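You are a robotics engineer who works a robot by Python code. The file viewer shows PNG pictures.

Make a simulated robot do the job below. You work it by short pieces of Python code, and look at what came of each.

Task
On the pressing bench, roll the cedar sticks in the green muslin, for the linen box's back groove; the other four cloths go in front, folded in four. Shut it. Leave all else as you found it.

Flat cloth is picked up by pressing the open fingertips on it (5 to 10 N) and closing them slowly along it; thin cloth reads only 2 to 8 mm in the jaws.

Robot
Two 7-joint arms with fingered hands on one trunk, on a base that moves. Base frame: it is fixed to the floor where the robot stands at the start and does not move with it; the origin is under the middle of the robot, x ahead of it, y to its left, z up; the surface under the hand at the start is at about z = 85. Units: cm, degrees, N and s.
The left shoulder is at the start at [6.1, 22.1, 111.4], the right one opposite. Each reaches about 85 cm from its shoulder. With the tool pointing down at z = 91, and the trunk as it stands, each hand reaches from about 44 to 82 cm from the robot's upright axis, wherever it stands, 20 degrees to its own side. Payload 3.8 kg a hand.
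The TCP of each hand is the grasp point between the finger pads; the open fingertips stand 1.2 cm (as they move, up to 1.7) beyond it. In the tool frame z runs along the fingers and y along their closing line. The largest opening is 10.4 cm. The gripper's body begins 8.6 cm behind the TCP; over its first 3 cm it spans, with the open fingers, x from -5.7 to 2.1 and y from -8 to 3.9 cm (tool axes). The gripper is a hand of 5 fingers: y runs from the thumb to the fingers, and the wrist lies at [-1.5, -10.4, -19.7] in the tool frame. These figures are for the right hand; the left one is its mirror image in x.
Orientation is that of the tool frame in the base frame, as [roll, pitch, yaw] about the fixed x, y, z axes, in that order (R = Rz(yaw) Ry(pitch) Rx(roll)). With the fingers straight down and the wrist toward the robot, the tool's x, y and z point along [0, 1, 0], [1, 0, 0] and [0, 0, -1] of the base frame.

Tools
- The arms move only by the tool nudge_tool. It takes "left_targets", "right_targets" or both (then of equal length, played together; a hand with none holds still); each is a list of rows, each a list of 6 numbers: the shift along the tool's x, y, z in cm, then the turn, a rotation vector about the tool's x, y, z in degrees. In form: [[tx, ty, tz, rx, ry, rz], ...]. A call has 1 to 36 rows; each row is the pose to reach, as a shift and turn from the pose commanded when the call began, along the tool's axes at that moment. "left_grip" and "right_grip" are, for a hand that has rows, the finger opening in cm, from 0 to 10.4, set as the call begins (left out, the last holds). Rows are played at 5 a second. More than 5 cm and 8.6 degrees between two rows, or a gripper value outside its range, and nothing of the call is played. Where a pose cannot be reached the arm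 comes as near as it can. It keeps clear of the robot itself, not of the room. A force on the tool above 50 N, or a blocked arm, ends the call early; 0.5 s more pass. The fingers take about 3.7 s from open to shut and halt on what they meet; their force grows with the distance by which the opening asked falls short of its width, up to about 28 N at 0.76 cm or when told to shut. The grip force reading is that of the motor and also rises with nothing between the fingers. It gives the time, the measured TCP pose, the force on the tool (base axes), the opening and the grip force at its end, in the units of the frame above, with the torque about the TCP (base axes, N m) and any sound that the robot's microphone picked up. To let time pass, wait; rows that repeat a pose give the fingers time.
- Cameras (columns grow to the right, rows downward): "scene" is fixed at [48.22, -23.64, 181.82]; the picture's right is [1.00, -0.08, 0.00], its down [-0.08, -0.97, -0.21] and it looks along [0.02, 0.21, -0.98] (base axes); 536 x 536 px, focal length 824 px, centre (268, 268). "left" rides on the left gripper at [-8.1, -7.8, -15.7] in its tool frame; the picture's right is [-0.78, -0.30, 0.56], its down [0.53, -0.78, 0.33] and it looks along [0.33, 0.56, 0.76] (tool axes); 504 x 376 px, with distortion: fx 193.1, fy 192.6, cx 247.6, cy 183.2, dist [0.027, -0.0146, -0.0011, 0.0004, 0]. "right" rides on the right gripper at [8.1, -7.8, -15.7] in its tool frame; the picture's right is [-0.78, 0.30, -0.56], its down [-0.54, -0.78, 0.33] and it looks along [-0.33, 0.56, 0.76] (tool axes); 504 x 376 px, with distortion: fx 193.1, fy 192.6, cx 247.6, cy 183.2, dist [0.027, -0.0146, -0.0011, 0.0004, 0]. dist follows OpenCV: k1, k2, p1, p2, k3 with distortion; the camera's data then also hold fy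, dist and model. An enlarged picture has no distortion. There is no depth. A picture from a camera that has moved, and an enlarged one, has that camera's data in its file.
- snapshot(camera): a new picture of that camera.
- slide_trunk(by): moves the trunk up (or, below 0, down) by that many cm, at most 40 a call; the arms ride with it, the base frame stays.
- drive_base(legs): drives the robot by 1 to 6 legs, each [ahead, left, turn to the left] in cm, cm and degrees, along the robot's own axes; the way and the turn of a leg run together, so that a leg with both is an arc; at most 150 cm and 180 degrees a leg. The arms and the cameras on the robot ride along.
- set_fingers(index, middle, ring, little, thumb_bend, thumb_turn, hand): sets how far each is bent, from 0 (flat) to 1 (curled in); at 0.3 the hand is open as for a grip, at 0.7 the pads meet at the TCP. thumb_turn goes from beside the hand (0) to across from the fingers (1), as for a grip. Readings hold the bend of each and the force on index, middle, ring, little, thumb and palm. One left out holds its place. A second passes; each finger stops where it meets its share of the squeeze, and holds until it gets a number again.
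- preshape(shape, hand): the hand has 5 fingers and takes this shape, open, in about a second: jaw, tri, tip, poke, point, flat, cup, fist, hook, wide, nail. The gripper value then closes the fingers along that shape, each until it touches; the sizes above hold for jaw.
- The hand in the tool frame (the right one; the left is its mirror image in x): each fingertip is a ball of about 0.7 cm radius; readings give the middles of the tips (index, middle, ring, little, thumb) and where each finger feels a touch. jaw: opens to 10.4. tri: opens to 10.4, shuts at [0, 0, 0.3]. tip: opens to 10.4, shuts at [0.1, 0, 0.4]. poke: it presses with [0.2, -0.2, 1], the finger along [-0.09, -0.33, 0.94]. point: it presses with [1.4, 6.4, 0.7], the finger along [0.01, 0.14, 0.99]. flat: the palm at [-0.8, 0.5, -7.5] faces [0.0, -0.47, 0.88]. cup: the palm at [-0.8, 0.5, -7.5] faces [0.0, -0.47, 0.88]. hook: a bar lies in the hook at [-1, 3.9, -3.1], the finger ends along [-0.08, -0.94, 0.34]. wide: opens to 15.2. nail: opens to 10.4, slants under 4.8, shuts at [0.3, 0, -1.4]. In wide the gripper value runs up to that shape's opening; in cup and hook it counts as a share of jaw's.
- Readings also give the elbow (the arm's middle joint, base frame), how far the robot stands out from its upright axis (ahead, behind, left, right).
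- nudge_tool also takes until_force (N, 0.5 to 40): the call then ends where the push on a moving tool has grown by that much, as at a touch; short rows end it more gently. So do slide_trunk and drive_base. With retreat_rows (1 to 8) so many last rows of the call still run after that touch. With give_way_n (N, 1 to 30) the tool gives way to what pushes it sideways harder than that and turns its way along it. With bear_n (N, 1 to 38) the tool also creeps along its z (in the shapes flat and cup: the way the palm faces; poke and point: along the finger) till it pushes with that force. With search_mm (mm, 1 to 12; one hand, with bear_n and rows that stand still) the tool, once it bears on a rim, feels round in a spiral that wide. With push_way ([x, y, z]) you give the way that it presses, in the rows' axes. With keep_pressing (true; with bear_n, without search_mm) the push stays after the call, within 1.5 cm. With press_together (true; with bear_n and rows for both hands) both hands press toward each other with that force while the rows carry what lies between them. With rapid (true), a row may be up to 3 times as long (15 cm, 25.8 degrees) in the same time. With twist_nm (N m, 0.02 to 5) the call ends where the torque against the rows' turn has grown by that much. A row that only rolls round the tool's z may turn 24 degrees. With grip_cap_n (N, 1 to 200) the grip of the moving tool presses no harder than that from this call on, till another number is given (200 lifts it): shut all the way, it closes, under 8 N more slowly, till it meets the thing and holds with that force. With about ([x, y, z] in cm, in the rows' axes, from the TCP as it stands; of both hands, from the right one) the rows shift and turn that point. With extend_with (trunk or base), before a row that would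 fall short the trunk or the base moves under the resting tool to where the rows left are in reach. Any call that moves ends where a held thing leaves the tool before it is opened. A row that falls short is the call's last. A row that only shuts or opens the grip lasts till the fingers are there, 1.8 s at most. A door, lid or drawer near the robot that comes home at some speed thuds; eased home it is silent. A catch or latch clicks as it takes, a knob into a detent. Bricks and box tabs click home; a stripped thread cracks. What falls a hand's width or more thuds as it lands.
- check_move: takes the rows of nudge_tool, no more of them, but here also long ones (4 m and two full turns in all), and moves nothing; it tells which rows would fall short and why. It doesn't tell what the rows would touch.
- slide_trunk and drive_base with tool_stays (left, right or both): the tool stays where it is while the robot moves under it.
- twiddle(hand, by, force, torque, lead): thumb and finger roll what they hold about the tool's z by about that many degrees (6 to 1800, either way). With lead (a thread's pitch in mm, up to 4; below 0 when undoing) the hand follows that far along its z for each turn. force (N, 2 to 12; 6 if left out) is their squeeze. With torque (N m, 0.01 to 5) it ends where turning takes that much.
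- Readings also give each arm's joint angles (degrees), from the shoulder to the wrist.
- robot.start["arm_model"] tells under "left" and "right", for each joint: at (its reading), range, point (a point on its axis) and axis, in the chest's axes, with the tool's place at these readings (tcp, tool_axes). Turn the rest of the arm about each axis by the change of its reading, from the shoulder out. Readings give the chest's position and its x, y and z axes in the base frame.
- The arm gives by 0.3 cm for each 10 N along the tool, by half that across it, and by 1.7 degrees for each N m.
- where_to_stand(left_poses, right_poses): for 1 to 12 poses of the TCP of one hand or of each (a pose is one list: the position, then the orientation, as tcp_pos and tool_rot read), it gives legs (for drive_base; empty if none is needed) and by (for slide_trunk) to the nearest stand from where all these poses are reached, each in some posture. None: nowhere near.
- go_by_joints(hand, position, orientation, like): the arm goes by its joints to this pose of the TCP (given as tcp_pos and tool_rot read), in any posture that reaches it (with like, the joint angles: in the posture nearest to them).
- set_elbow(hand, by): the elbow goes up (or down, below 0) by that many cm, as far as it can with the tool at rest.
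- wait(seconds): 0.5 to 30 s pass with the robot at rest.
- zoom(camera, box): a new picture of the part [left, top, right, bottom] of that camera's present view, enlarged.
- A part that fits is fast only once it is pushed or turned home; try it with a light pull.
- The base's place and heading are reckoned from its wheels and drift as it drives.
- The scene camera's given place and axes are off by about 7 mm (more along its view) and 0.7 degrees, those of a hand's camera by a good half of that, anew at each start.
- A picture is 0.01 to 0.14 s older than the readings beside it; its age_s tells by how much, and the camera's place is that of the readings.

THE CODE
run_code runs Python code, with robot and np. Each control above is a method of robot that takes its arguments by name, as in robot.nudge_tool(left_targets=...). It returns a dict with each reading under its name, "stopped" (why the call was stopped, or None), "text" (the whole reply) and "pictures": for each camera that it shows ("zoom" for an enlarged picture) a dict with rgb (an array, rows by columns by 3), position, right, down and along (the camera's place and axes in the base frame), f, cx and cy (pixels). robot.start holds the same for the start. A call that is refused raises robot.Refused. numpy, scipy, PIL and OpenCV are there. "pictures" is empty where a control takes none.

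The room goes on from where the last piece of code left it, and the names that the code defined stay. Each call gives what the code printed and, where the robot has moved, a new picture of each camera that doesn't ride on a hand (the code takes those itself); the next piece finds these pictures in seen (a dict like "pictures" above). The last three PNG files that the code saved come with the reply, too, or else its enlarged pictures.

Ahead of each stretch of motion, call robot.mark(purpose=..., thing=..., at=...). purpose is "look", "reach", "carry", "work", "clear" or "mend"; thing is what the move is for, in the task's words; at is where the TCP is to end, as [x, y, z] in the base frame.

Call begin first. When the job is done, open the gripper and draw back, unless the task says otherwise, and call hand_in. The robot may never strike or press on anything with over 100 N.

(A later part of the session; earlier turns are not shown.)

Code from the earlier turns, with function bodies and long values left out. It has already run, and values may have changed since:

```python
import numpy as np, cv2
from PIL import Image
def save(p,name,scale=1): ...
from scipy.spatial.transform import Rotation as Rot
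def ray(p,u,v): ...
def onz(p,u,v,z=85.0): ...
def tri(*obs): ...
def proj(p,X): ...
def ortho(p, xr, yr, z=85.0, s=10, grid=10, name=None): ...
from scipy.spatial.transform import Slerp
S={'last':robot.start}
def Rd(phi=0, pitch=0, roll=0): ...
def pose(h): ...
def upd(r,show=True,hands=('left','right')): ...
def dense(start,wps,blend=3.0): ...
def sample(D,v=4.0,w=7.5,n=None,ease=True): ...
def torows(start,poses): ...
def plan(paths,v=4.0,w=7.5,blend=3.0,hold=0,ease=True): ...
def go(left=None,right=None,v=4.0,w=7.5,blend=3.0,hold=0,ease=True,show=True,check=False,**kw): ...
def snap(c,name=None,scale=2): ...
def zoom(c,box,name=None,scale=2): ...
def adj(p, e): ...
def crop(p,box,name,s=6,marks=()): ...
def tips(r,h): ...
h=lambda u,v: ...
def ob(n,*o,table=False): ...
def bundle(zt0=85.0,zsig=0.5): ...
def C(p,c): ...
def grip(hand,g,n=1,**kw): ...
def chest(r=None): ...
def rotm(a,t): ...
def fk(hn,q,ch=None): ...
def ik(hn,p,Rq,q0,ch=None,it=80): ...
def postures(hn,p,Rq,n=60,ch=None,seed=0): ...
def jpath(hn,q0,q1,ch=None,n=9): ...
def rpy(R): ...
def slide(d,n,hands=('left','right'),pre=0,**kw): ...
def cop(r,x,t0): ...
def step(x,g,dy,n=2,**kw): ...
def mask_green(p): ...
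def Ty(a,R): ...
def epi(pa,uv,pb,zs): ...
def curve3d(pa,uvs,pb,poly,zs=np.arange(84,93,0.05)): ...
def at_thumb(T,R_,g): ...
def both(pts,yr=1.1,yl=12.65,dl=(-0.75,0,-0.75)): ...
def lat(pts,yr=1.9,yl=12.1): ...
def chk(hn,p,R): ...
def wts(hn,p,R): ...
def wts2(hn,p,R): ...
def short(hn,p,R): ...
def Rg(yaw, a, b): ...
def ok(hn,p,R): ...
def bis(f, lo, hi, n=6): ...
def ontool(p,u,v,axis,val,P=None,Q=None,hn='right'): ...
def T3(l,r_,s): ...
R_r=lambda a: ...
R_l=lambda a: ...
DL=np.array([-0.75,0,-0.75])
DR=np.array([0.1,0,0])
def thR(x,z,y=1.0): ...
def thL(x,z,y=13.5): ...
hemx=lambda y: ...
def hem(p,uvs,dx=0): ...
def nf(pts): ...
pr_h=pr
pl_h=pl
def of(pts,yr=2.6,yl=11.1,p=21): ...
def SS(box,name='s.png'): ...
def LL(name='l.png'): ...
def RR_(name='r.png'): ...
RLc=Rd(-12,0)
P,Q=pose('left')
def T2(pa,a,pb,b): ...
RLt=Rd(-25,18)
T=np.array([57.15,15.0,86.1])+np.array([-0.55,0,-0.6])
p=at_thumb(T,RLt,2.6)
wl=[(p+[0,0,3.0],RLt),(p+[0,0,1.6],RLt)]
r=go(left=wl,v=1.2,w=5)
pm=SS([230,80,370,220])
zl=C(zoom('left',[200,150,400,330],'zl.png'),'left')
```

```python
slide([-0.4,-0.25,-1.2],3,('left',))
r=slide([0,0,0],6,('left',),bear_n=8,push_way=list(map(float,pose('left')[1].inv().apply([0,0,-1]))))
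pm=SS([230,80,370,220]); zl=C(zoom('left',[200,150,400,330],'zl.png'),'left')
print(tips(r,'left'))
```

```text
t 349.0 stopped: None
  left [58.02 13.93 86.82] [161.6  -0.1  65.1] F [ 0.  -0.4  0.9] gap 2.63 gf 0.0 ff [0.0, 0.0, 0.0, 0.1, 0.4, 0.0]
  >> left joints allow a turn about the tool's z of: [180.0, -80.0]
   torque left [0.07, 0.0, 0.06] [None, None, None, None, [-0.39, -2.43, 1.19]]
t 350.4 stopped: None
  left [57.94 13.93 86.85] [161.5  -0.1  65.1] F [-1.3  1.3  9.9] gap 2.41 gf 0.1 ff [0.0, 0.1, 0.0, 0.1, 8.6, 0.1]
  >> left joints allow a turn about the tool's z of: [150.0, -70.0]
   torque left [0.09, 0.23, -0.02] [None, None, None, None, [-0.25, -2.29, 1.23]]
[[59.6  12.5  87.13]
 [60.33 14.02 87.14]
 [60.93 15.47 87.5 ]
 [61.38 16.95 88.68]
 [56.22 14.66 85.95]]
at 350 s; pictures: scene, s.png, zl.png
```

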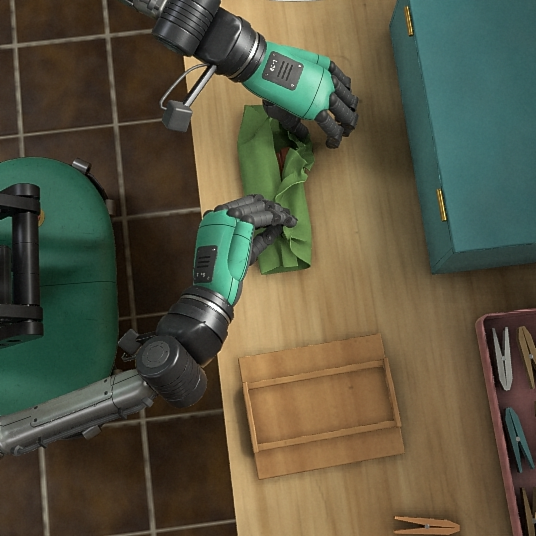

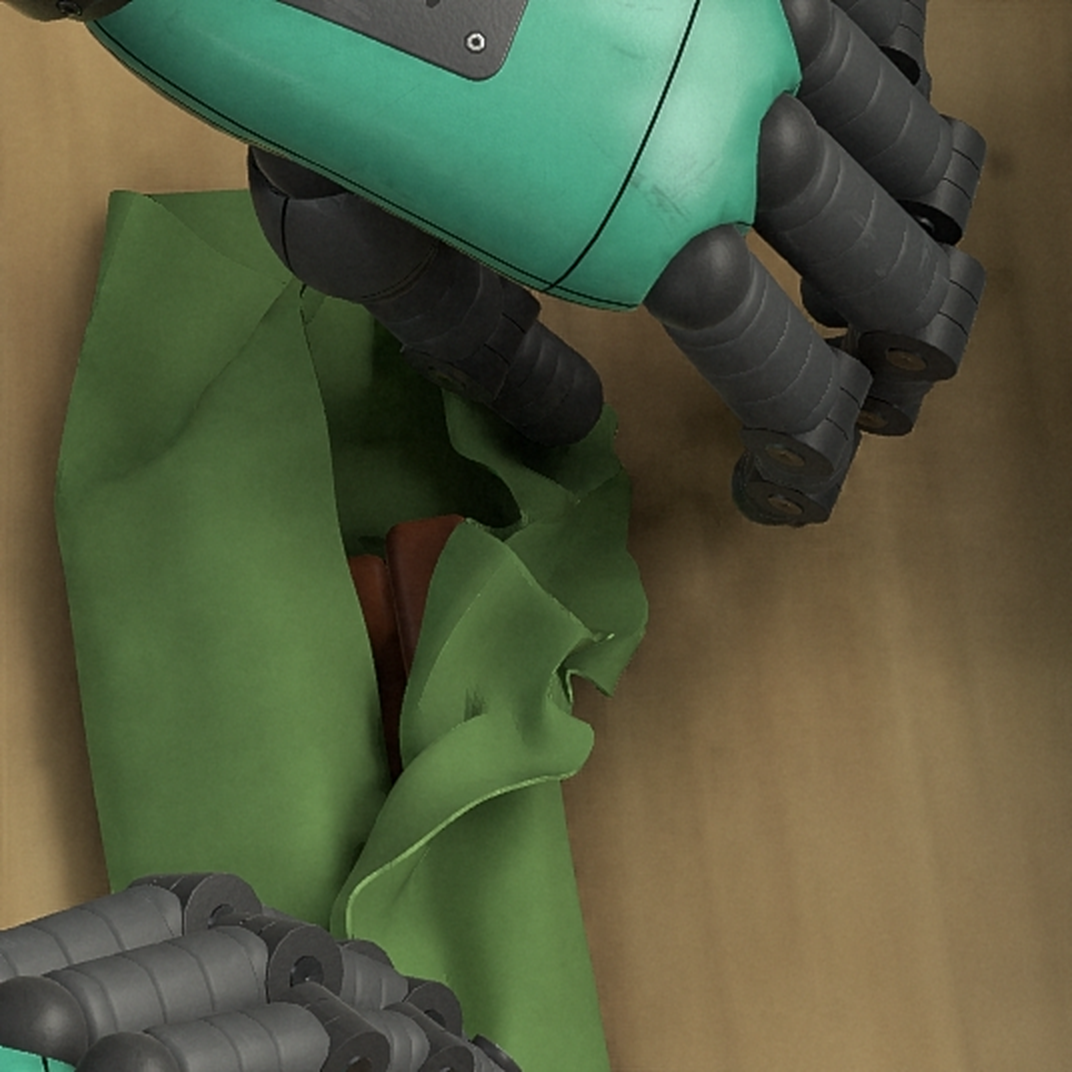

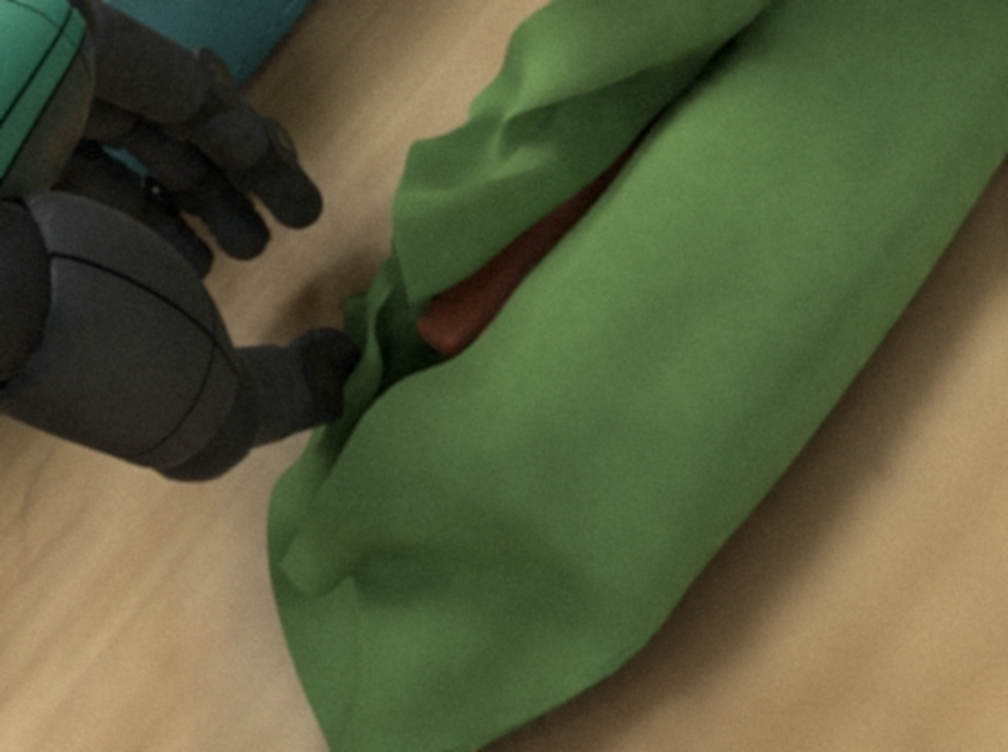

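```python
robot.mark(purpose='mend',thing='green muslin: lay the far flap back and draw its corner out',at=[59.5,2.8,88.0])
P,Q=pose('left')
wl=[(P+[0.3,0.1,0],Q),(P+[1.0,0.4,0],Q),(P+[2.2,0.9,0],Q)]
wr=[([54.6,2.6,90.2],Ty(42,Rd(80,21))),([57.4,2.6,89.8],Ty(30,Rd(80,18))),([59.6,2.6,88.3],Ty(15,Rd(78,14)))]
go(left=wl,right=wr,check=True)
r=go(left=wl,right=wr,v=0.8,w=4)
pm=SS([230,80,430,280]); zl=C(zoom('left',[200,100,450,330],'zl.png'),'left')
```

```text
6 rows: every row is in reach
left fingertips at the last pose, as now bent (base frame): [[61.8, 13.4, 86.6], [62.6, 14.9, 86.6], [63.1, 16.4, 87.0], [63.6, 17.9, 88.2], [58.5, 15.6, 85.4]]
right fingertips at the last pose, as now bent (base frame): [[59.0, 3.1, 87.7], [60.9, 2.9, 88.2], [62.3, 2.0, 89.0], [63.4, 1.6, 90.5], [59.8, 2.1, 87.8]]
t 353.3 stopped: None
  left [60.06 14.63 86.8 ] [161.6   0.1  65.1] F [-2.1 -1.9  7.4] gap 2.72 gf 0.0 ff [0.0, 0.0, 0.0, 0.0, 7.5, 0.0]
  right [59.6   2.59 88.33] [162.5  14.8 167.6] F [-0.1  0.2  0.3] gap 0.0 gf 13.9 ff [0.0, 0.1, 0.0, 0.1, 0.0, 0.0]
  >> left joints allow a turn about the tool's z of: [120.0, -80.0]
  >> right joints allow a turn about the tool's z of: [100.0, -120.0]
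at 353 s; pictures: scene, s.png, zl.png
```

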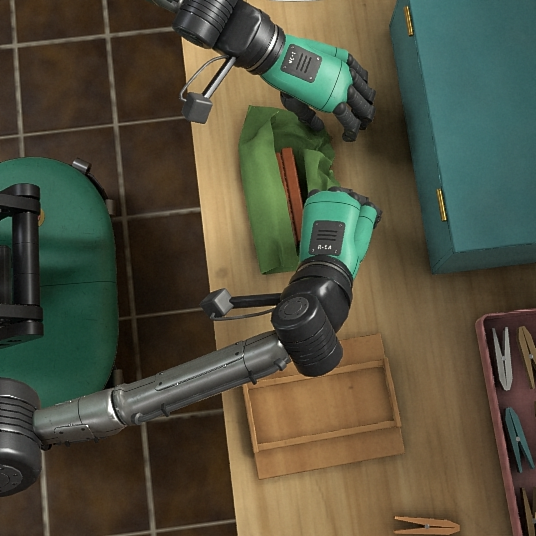

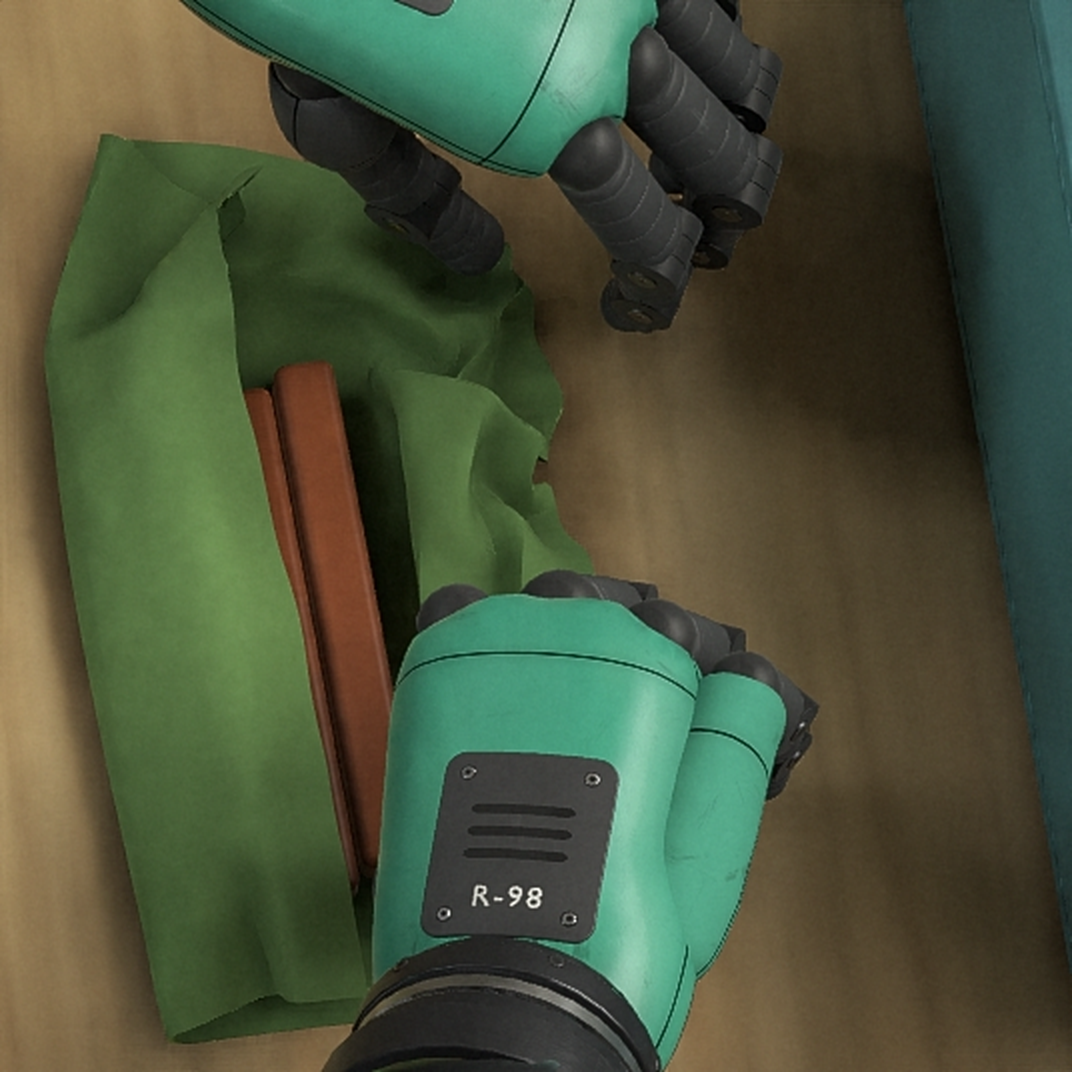

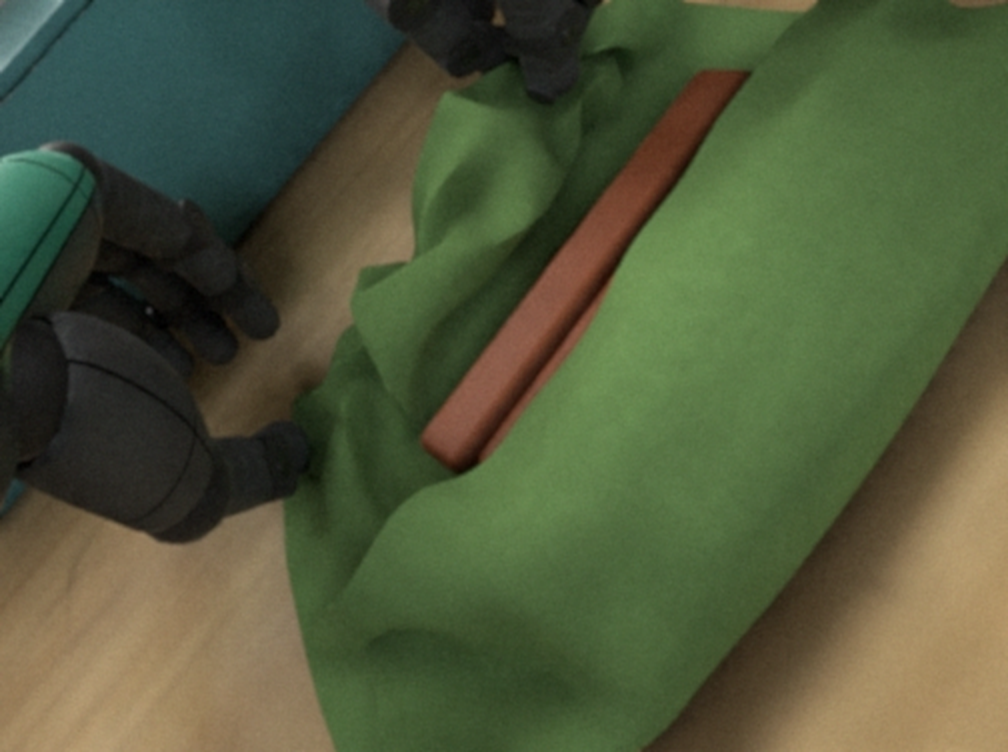

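```python
P,Q=pose('left')
wl=[(P+[1.6,1.2,-0.05],Q)]
wr=[([62.0,2.6,87.6],Ty(12,Rd(76,12)))]
go(left=wl,right=wr,check=True)
r=go(left=wl,right=wr,v=0.5,w=4)
pm=SS([250,90,400,240]); zl=C(zoom('left',[200,100,450,330],'zl.png'),'left'); zr=C(zoom('right',[150,150,400,376],'zr.png'),'right')
```

```text
1 rows: every row is in reach
left fingertips at the last pose, as now bent (base frame): [[63.4, 14.6, 86.5], [64.2, 16.1, 86.5], [64.7, 17.6, 86.9], [65.2, 19.1, 88.1], [60.1, 16.8, 85.3]]
right fingertips at the last pose, as now bent (base frame): [[61.4, 3.1, 87.0], [63.3, 2.8, 87.4], [64.7, 1.9, 88.1], [65.9, 1.5, 89.6], [62.1, 2.1, 87.1]]
t 355.9 stopped: None
  left [61.76 15.95 86.78] [161.5   0.   65.1] F [-1.2 -0.6  8.2] gap 2.66 gf 0.2 ff [0.1, 0.0, 0.0, 0.0, 8.7, 0.0]
  right [62.12  2.53 87.49] [165.4  11.7 165.9] F [-0.2  0.   0. ] gap 0.0 gf 13.0 ff [0.0, 0.1, 0.0, 0.1, 0.1, 0.1]
  >> left joints allow a turn about the tool's z of: [100.0, -100.0]
  >> right joints allow a turn about the tool's z of: [130.0, -50.0]
at 356 s; pictures: scene, s.png, zl.png, zr.png
```

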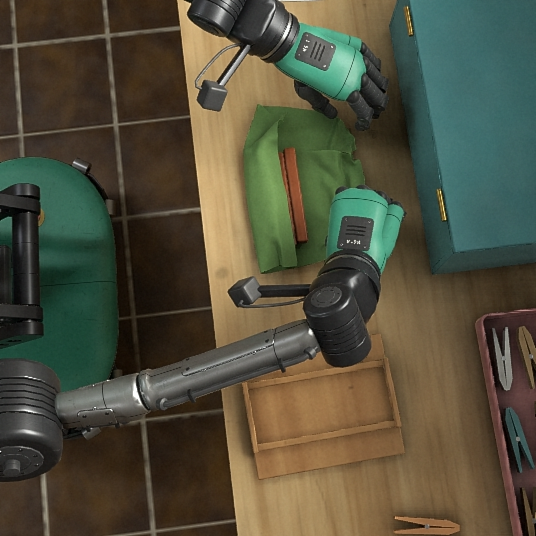

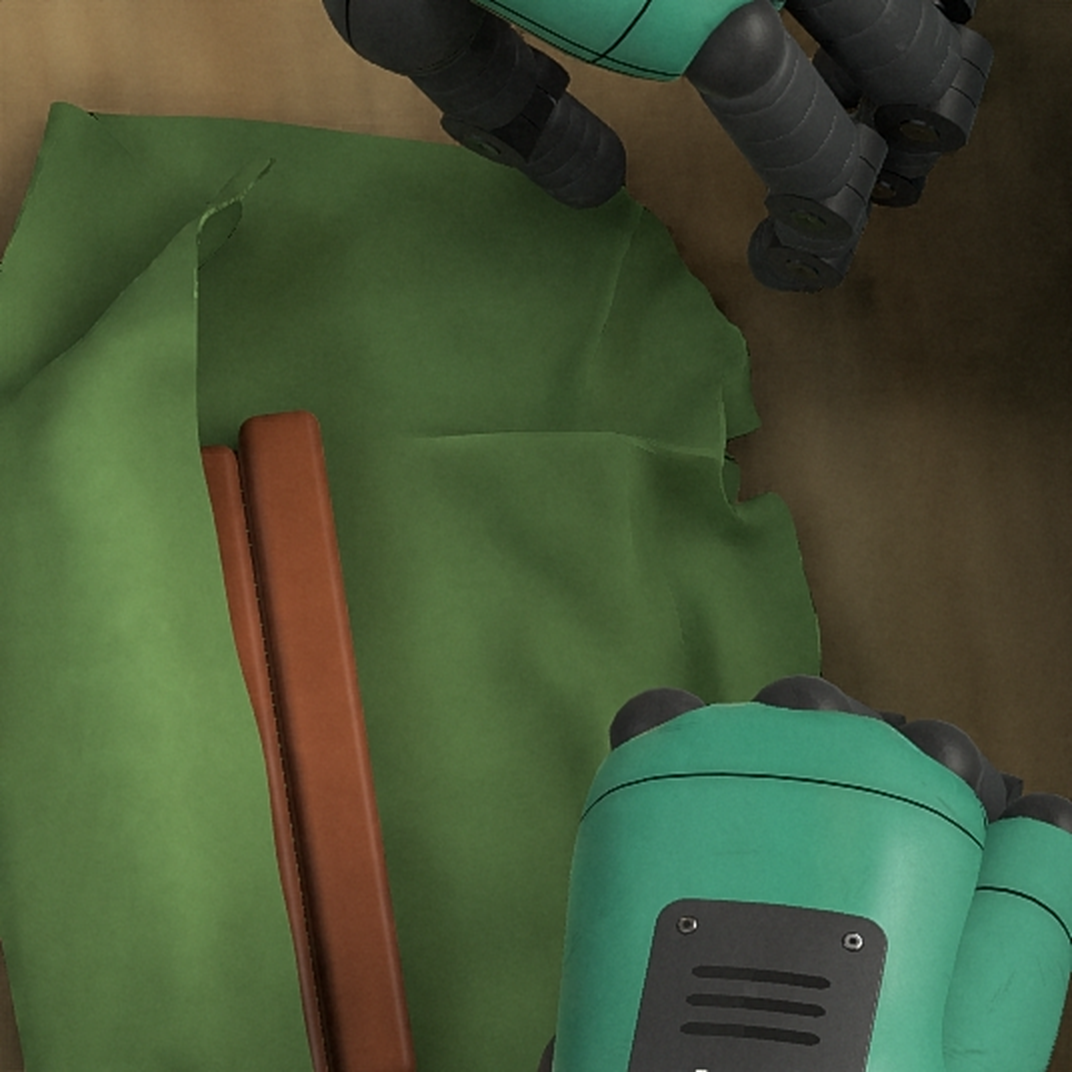

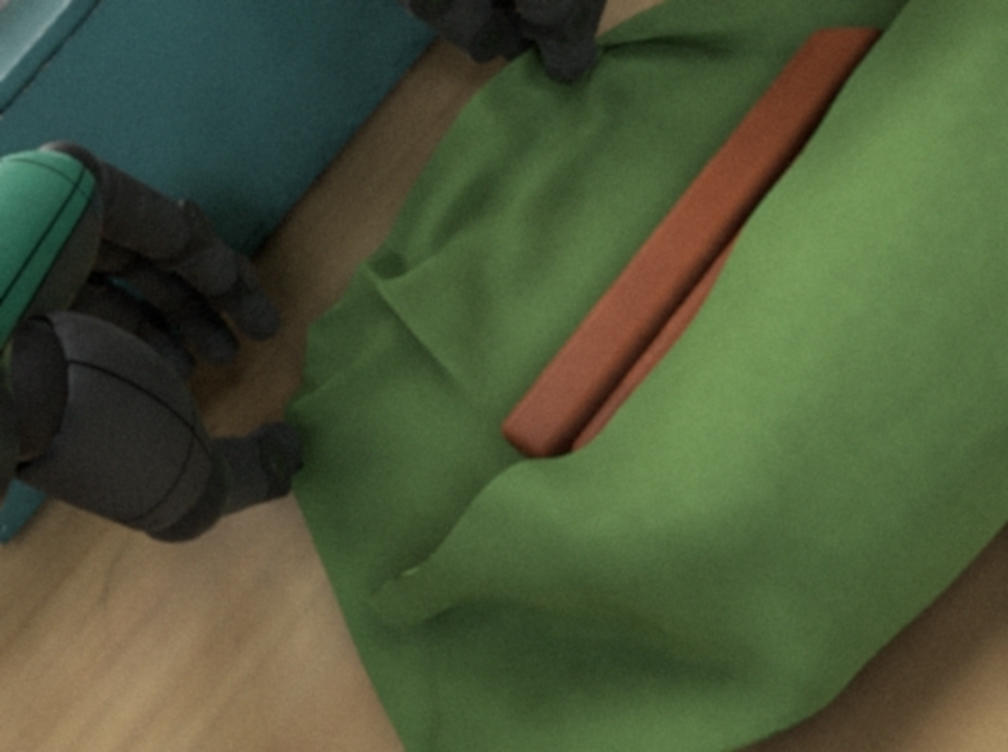

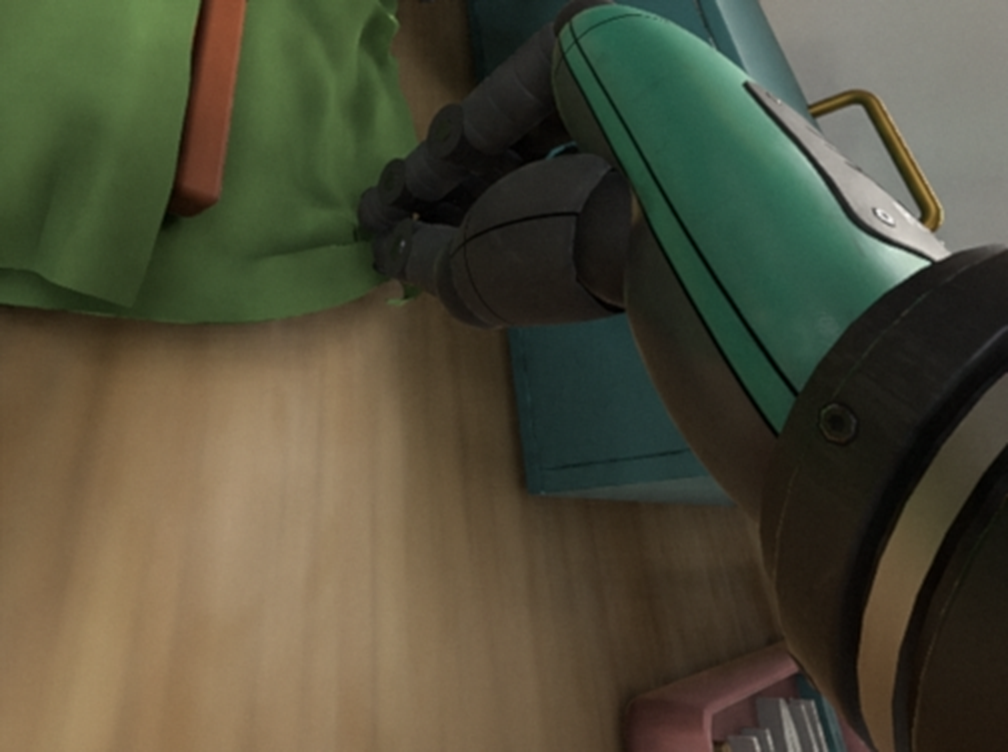

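```python
robot.mark(purpose='mend',thing='green muslin: pull the dart in the hem open',at=[62.3,18.0,86.8])
pw=list(map(float,pose('left')[1].inv().apply([0,0,-1])))
r=slide([0.7,1.9,0],8,('left',),bear_n=10,push_way=pw)
print(r['right_contact_force'],r['right_gripper_force'])
pm=SS([250,90,400,240]); zl=C(zoom('left',[200,100,450,330],'zl.png'),'left')
```

```text
t 358.1 stopped: None
  left [62.41 17.58 86.83] [161.4   0.3  65.1] F [-1.4 -4.6 10.5] gap 2.46 gf 0.0 ff [0.1, 0.0, 0.1, 0.0, 9.2, 0.0]
  >> left joints allow a turn about the tool's z of: [100.0, -140.0]
   torque left [0.0, 0.2, 0.12] [None, None, None, None, [-0.44, -2.38, 1.3]]
[-0.2, 0.1, 0.0] 12.7
at 358 s; pictures: scene, s.png, zl.png
```

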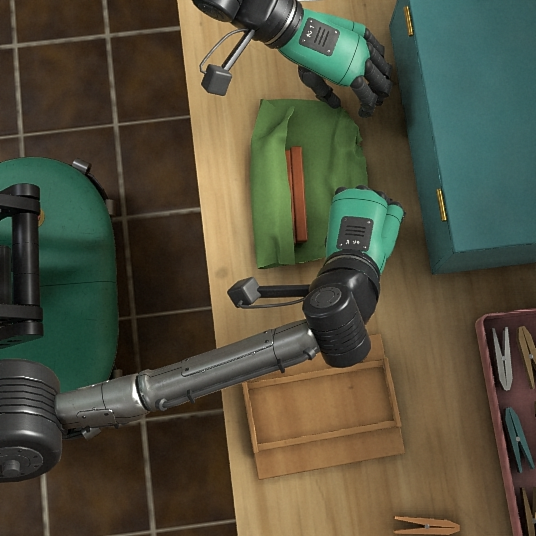

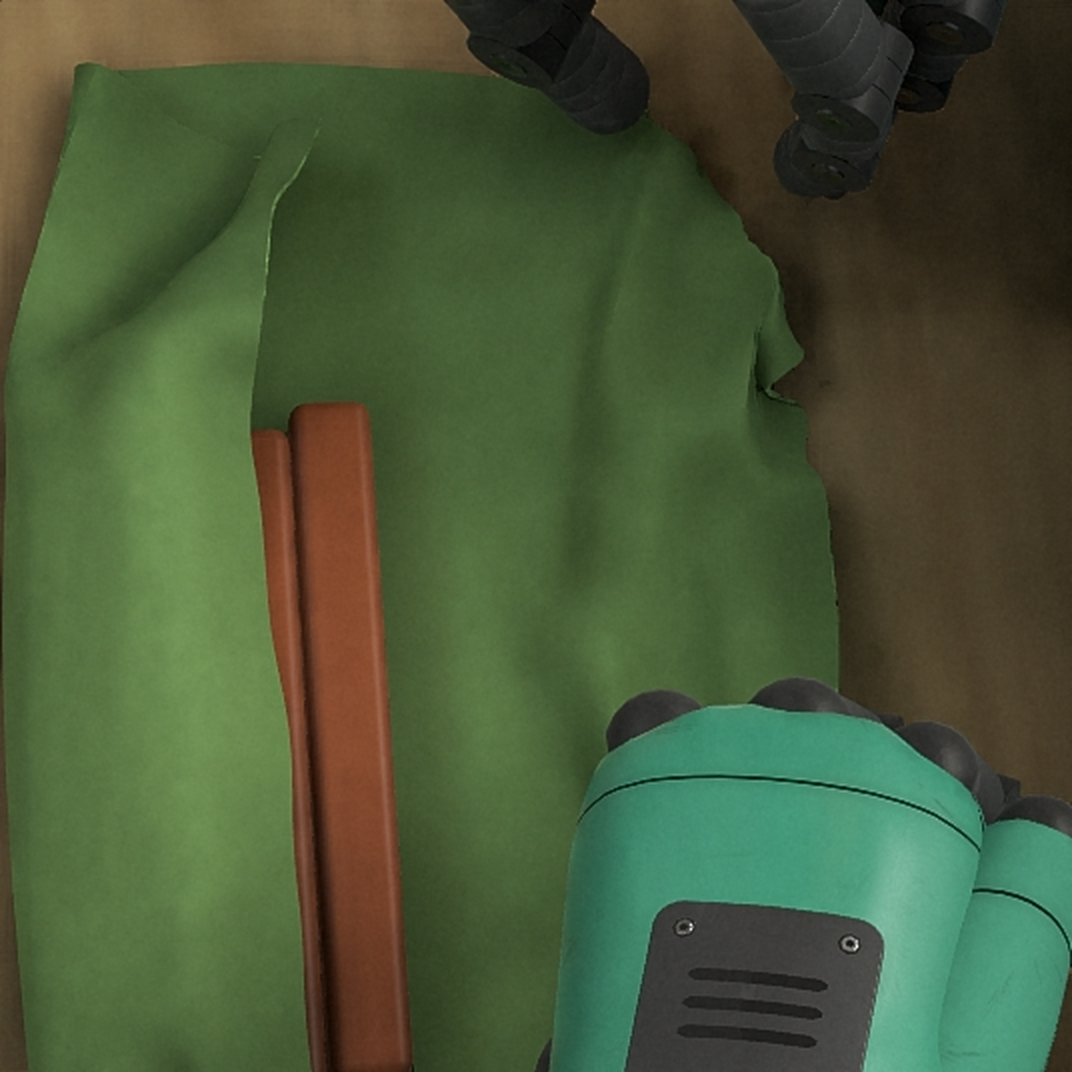

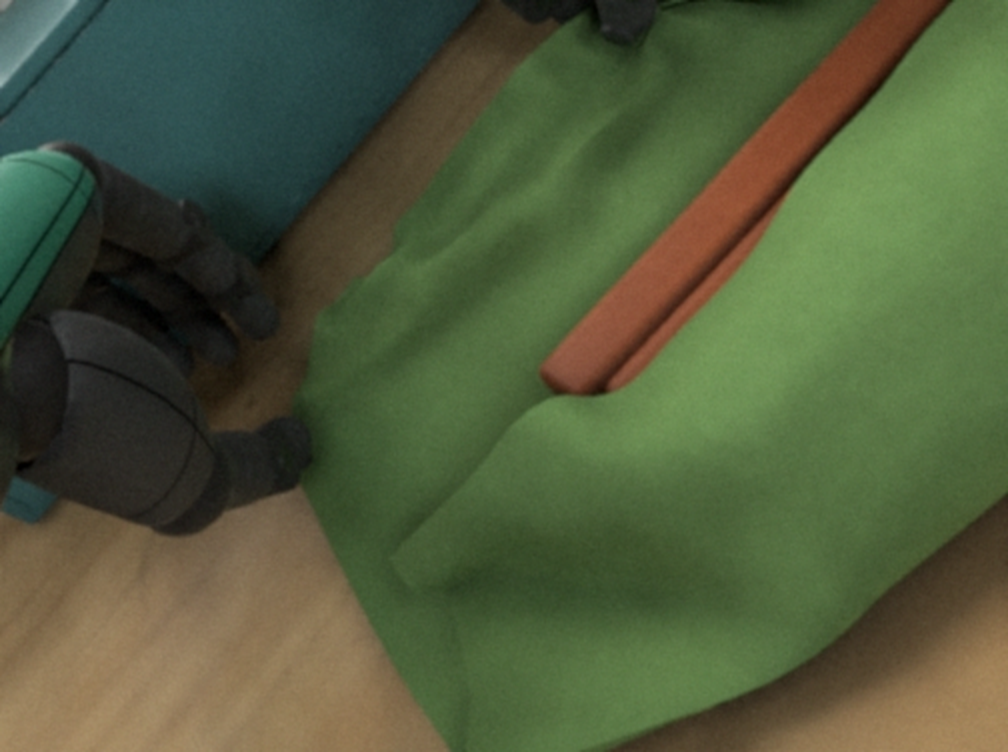

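```python
print(pl_h.keys()); print(pl_h['position'],pr_h['position'],zr['position'])
Image.fromarray(np.hstack([np.asarray(pl_h['rgb']),np.asarray(pr_h['rgb'])]).astype(np.uint8)).resize((2016,752),Image.LANCZOS).save('h.png')
pL=LL(); pR=RR_()
```

```text
dict_keys(['position', 'right', 'down', 'along', 'f', 'cx', 'cy', 'fy', 'dist', 'model', 'age_s', 'rgb'])
[ 48.35  17.83 110.67] [ 49.28  -3.91 110.75] [49.03 -6.04 99.25]
at 358 s; pictures: l.png, r.png
```

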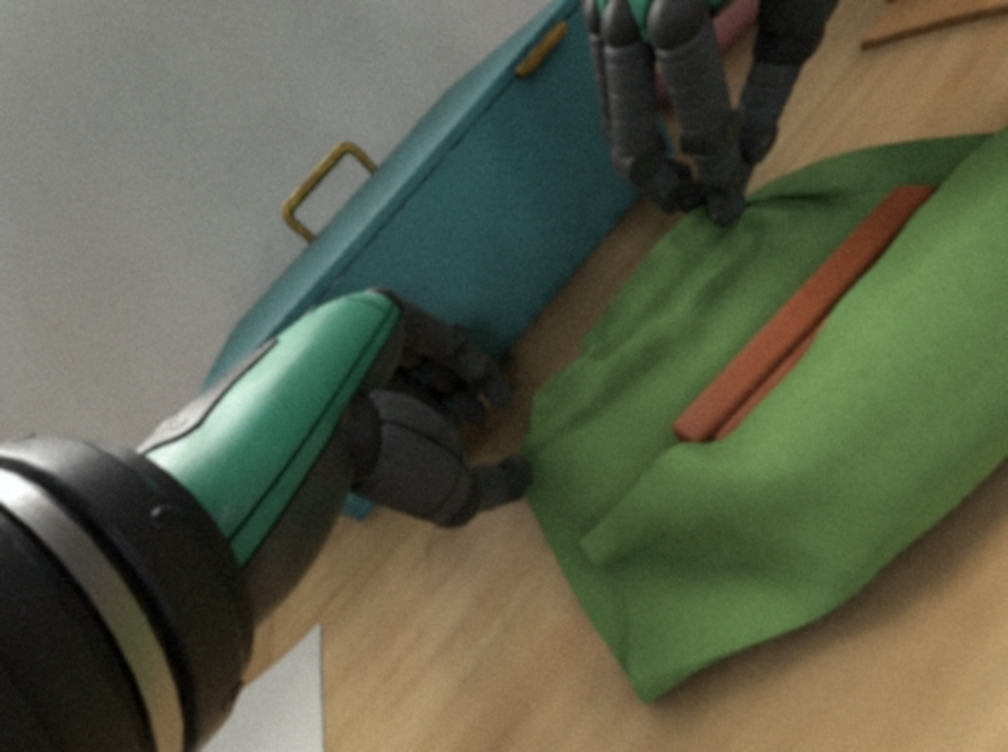

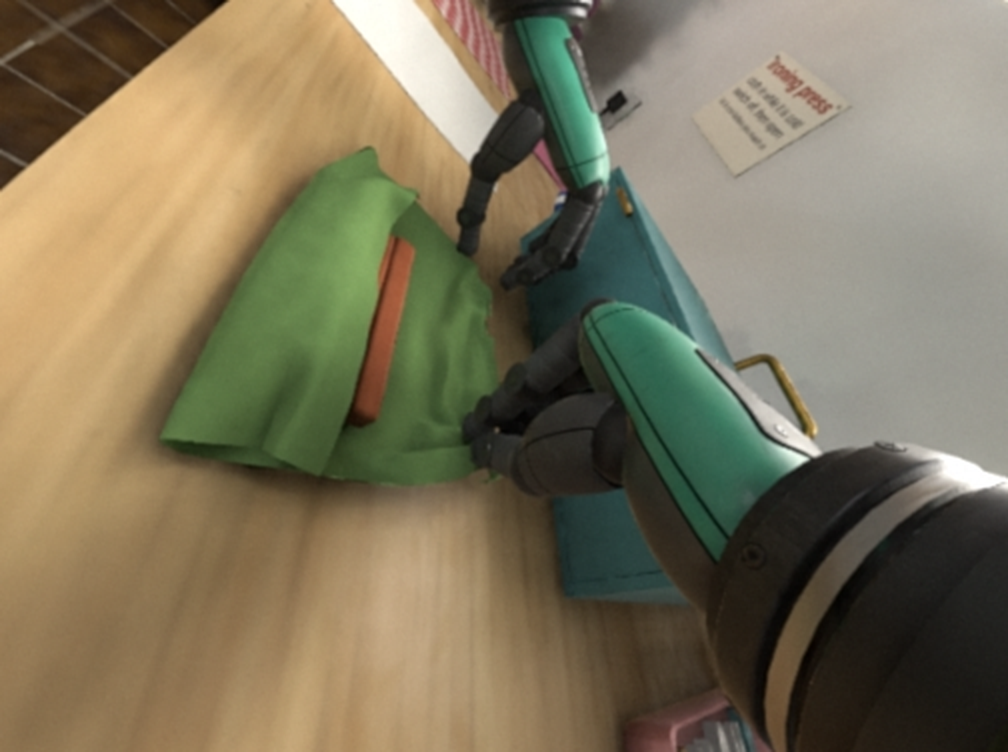

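```python
def T(*obs): return tri(*[(p,u/2,v/2) for p,u,v in obs])
plh,prh=pl_h,pr_h
print('left top',T((pL,287,212),(pR,768,358)), 'right top',T((pL,345,148),(pR,811,428)))
for nm,(a,b) in dict(raw=(pl_h,pr_h),cor=(C(pl_h,'left'),C(pr_h,'right'))).items():
    print(nm,'feet',T((a,192,324),(b,739,122)),T((a,222,232),(b,770,212)),'top',T((a,150,305),(b,778,103)),T((a,182,217),(b,808,187)))
ps=C(snap('scene','s.png'),'scene')
print('hingeR',T((pL,540,50),(ps,883,408)),'hingeL',T((pR,626,201),(ps,819,42)))
z1=C(zoom('left',[120,50,210,140],'z1.png'),'left'); z2=C(zoom('right',[350,160,430,240],'z2.png'),'right')
```

```text
left top (array([89.69, 17.15, 99.72]), [0.13, 0.13]) right top (array([89.72,  9.37, 99.91]), [0.23, 0.23])
raw feet (array([89.07, 17.15, 97.06]), [0.35, 0.35]) (array([89.73,  8.46, 96.95]), [0.35, 0.35]) top (array([ 89.3 ,  16.55, 100.01]), [0.3, 0.3]) (array([89.42,  8.81, 99.99]), [0.35, 0.35])
cor feet (array([90.14, 17.63, 96.71]), [0.31, 0.31]) (array([90.85,  8.72, 96.64]), [0.29, 0.29]) top (array([90.4 , 17.04, 99.74]), [0.26, 0.26]) (array([90.55,  9.09, 99.76]), [0.3, 0.3])
hingeR (array([70.07,  1.26, 96.2 ]), [0.13, 0.13]) hingeL (array([69.25, 23.32, 96.16]), [0.03, 0.03])
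at 358 s; pictures: s.png, z1.png, z2.png
```

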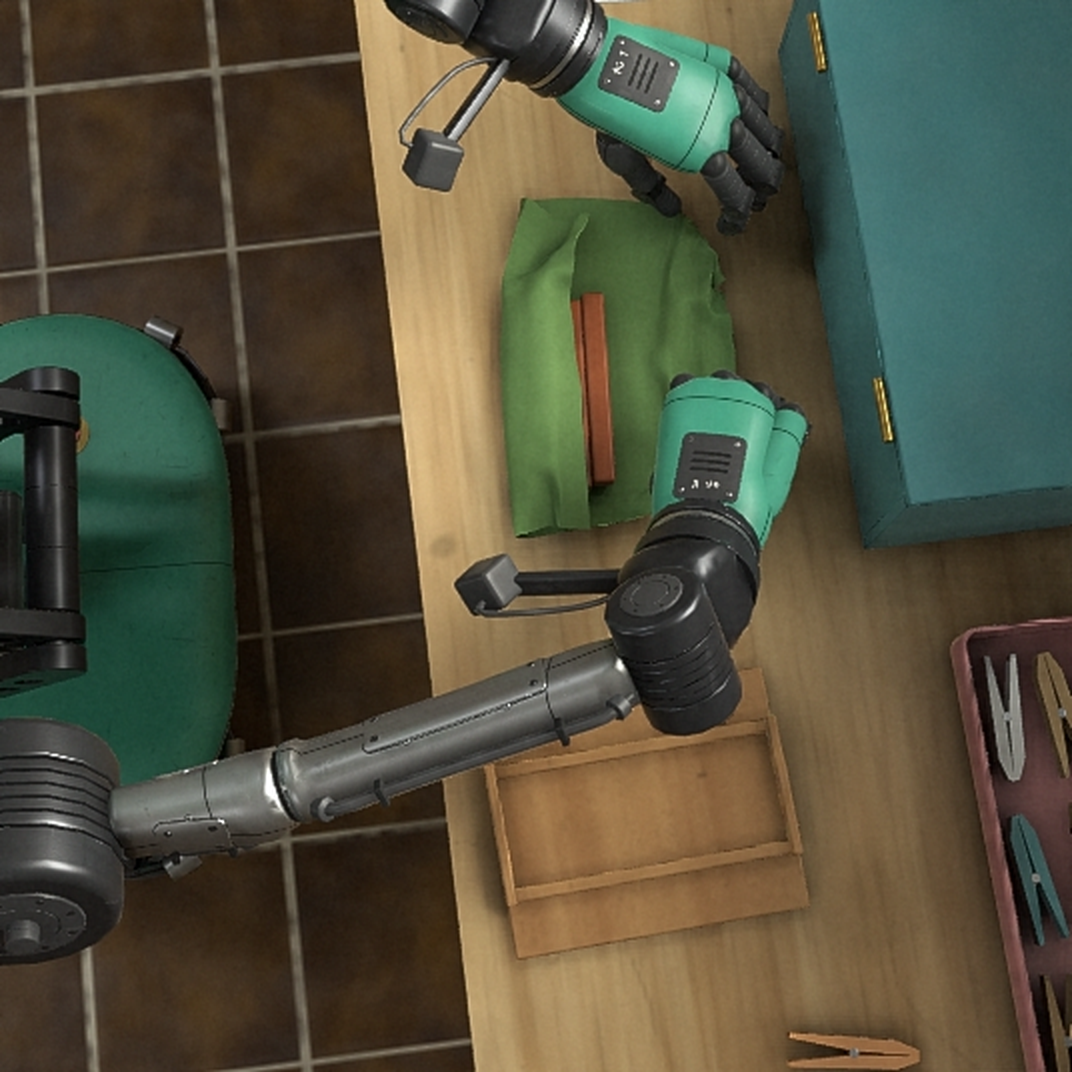

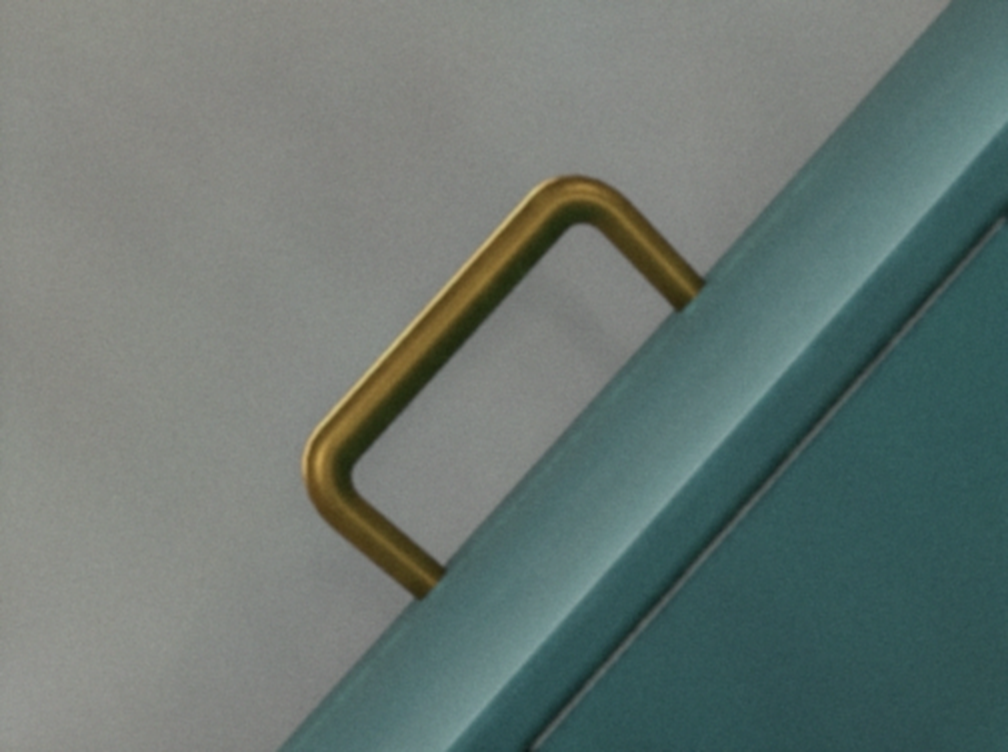

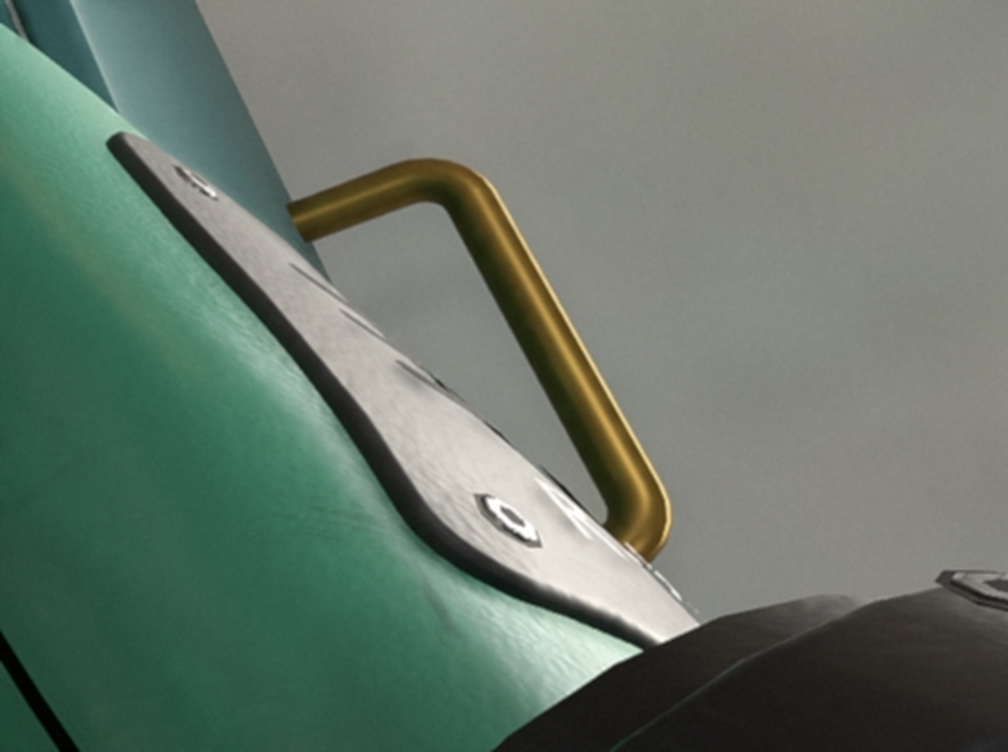

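```python
HG=np.array([69.63,13.0,96.2]); yawB=2.2
RB_=Rot.from_euler('z',yawB,degrees=True)
def lidpt(th,r=(20.4,0,3.7)): return HG+RB_.apply(Rot.from_euler('y',-th,degrees=True).apply(r))
def PO(p,R): return [float(x) for x in p]+[float(x) for x in R.as_euler('xyz',degrees=True)]
print(lidpt(0),lidpt(90),lidpt(105))
for hn,yaws in (('left',(2,-10)),('right',(2,14))):
  for yaw in yaws:
    for p0 in (30,40,50):
        ps_=[PO(lidpt(th),Ty(p0+(80-p0)*th/105,Rd(yaw,0))) for th in (0,30,60,90,105)]
        r=robot.where_to_stand(**{hn+'_poses':ps_})
        print(hn,yaw,p0,r['legs'],r['by'],short(hn,lidpt(0),Ty(p0,Rd(yaw,0))))
print(S['last']['text'] if 'text' in S['last'] else '')
```

```text
[90.01 13.78 99.9 ] [ 65.93  12.86 116.6 ] [ 60.78  12.66 114.95]
left 2 30 [[22.5, 0.0, 0.0]] 0.0 ('m is stretched', 10.0, 9.0)
left 2 40 [[22.5, 0.0, 0.0]] 0.0 ('m is stretched', 8.8, 10.0)
left 2 50 [[15.0, 0.0, 0.0]] -10.0 ('m is stretched', 8.3, 11.0)
left -10 30 [[22.5, 7.5, 0.0]] 0.0 ('m is stretched', 10.3, 7.0)
left -10 40 [[22.5, 7.5, 0.0]] 0.0 ('m is stretched', 8.9, 8.0)
left -10 50 [[7.5, -7.5, 0.0]] -20.0 ('m is stretched', 8.2, 9.0)
right 2 30 [[22.5, 0.0, 0.0]] 0.0 ('m is stretched', 11.6, 27.0)
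right 2 40 [[22.5, 0.0, 0.0]] 0.0 ('m is stretched', 10.0, 23.0)
right 2 50 [[22.5, 0.0, 0.0]] 0.0 ('m is stretched', 9.2, 22.0)
right 14 30 [[22.5, 0.0, 0.0]] 0.0 ('m is stretched', 12.8, 25.0)
right 14 40 [[22.5, 0.0, 0.0]] 0.0 ('m is stretched', 10.9, 21.0)
right 14 50 [[22.5, 0.0, 0.0]] 0.0 ('m is stretched', 9.7, 20.0)
t: 358.1
left_tcp_pos: [62.41, 17.58, 86.83]
left_tool_rot: [161.4, 0.3, 65.1]
left_contact_force: [-1.4, -4.6, 10.5]
left_wrist_torque: [0.0, 0.2, 0.12]
left_finger_gap: 2.46
left_gripper_force: 0.0
left_shape: jaw
left_bend: [0.6, 0.6, 0.6, 0.6, 0.61, 1.0]
left_finger forces: [0.1, 0.0, 0.1, 0.0, 9.2, 0.0]
left_fingertips: [[-0.6, 2.09, 0.4], [1.09, 2.11, 0.4], [2.66, 2.16, 0.04], [4.19, 2.33, -1.14], [-0.06, -1.97, 0.39]]
left_touch: [-, -, -, -, [-0.44, -2.38, 1.3]]
left_joint angles: [37.5, 20.7, -35.8, 89.0, 25.2, -49.0, 11.6]
left_elbow: [20.6, 42.5, 96.59]
right_tcp_pos: [62.08, 2.49, 87.51]
right_tool_rot: [165.4, 11.7, 165.9]
right_contact_force: [-0.2, 0.1, 0.0]
right_wrist_torque: [-0.01, -0.04, -0.01]
right_finger_gap: 0.0
right_gripper_force: 12.7
right_shape: jaw
right_bend: [0.7, 0.7, 0.72, 0.71, 0.7, 1.0]
right_finger forces: [0.0, 0.0, 0.0, 0.0, 0.0, 0.0]
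right_fingertips: [[0.94, 0.23, 0.38], [-1.11, 0.36, 0.59], [-2.81, 0.02, 0.0], [-4.33, 0.13, -1.22], [-0.13, -0.62, 0.3]]
right_joint angles: [46.9, 16.5, -22.0, 66.9, 69.8, -70.7, -71.5]
right_elbow: [24.61, -17.6, 99.59]
left joints allow a turn about the tool's z of: [100.0, -140.0]
trunk travel left (down, up): [-26.5, 19.1]
robot x, y, heading: [0.53, 11.68, -0.3]
stands out: [68.0, 32.0, 39.0, 36.0]
chest position: [-0.29, 11.65, 119.39]
chest axes: [[0.9954, 0.0008, -0.0955], [-0.0008, 1.0, 0.0007], [0.0955, -0.0006, 0.9954]]
at 358 s; pictures: scene
```

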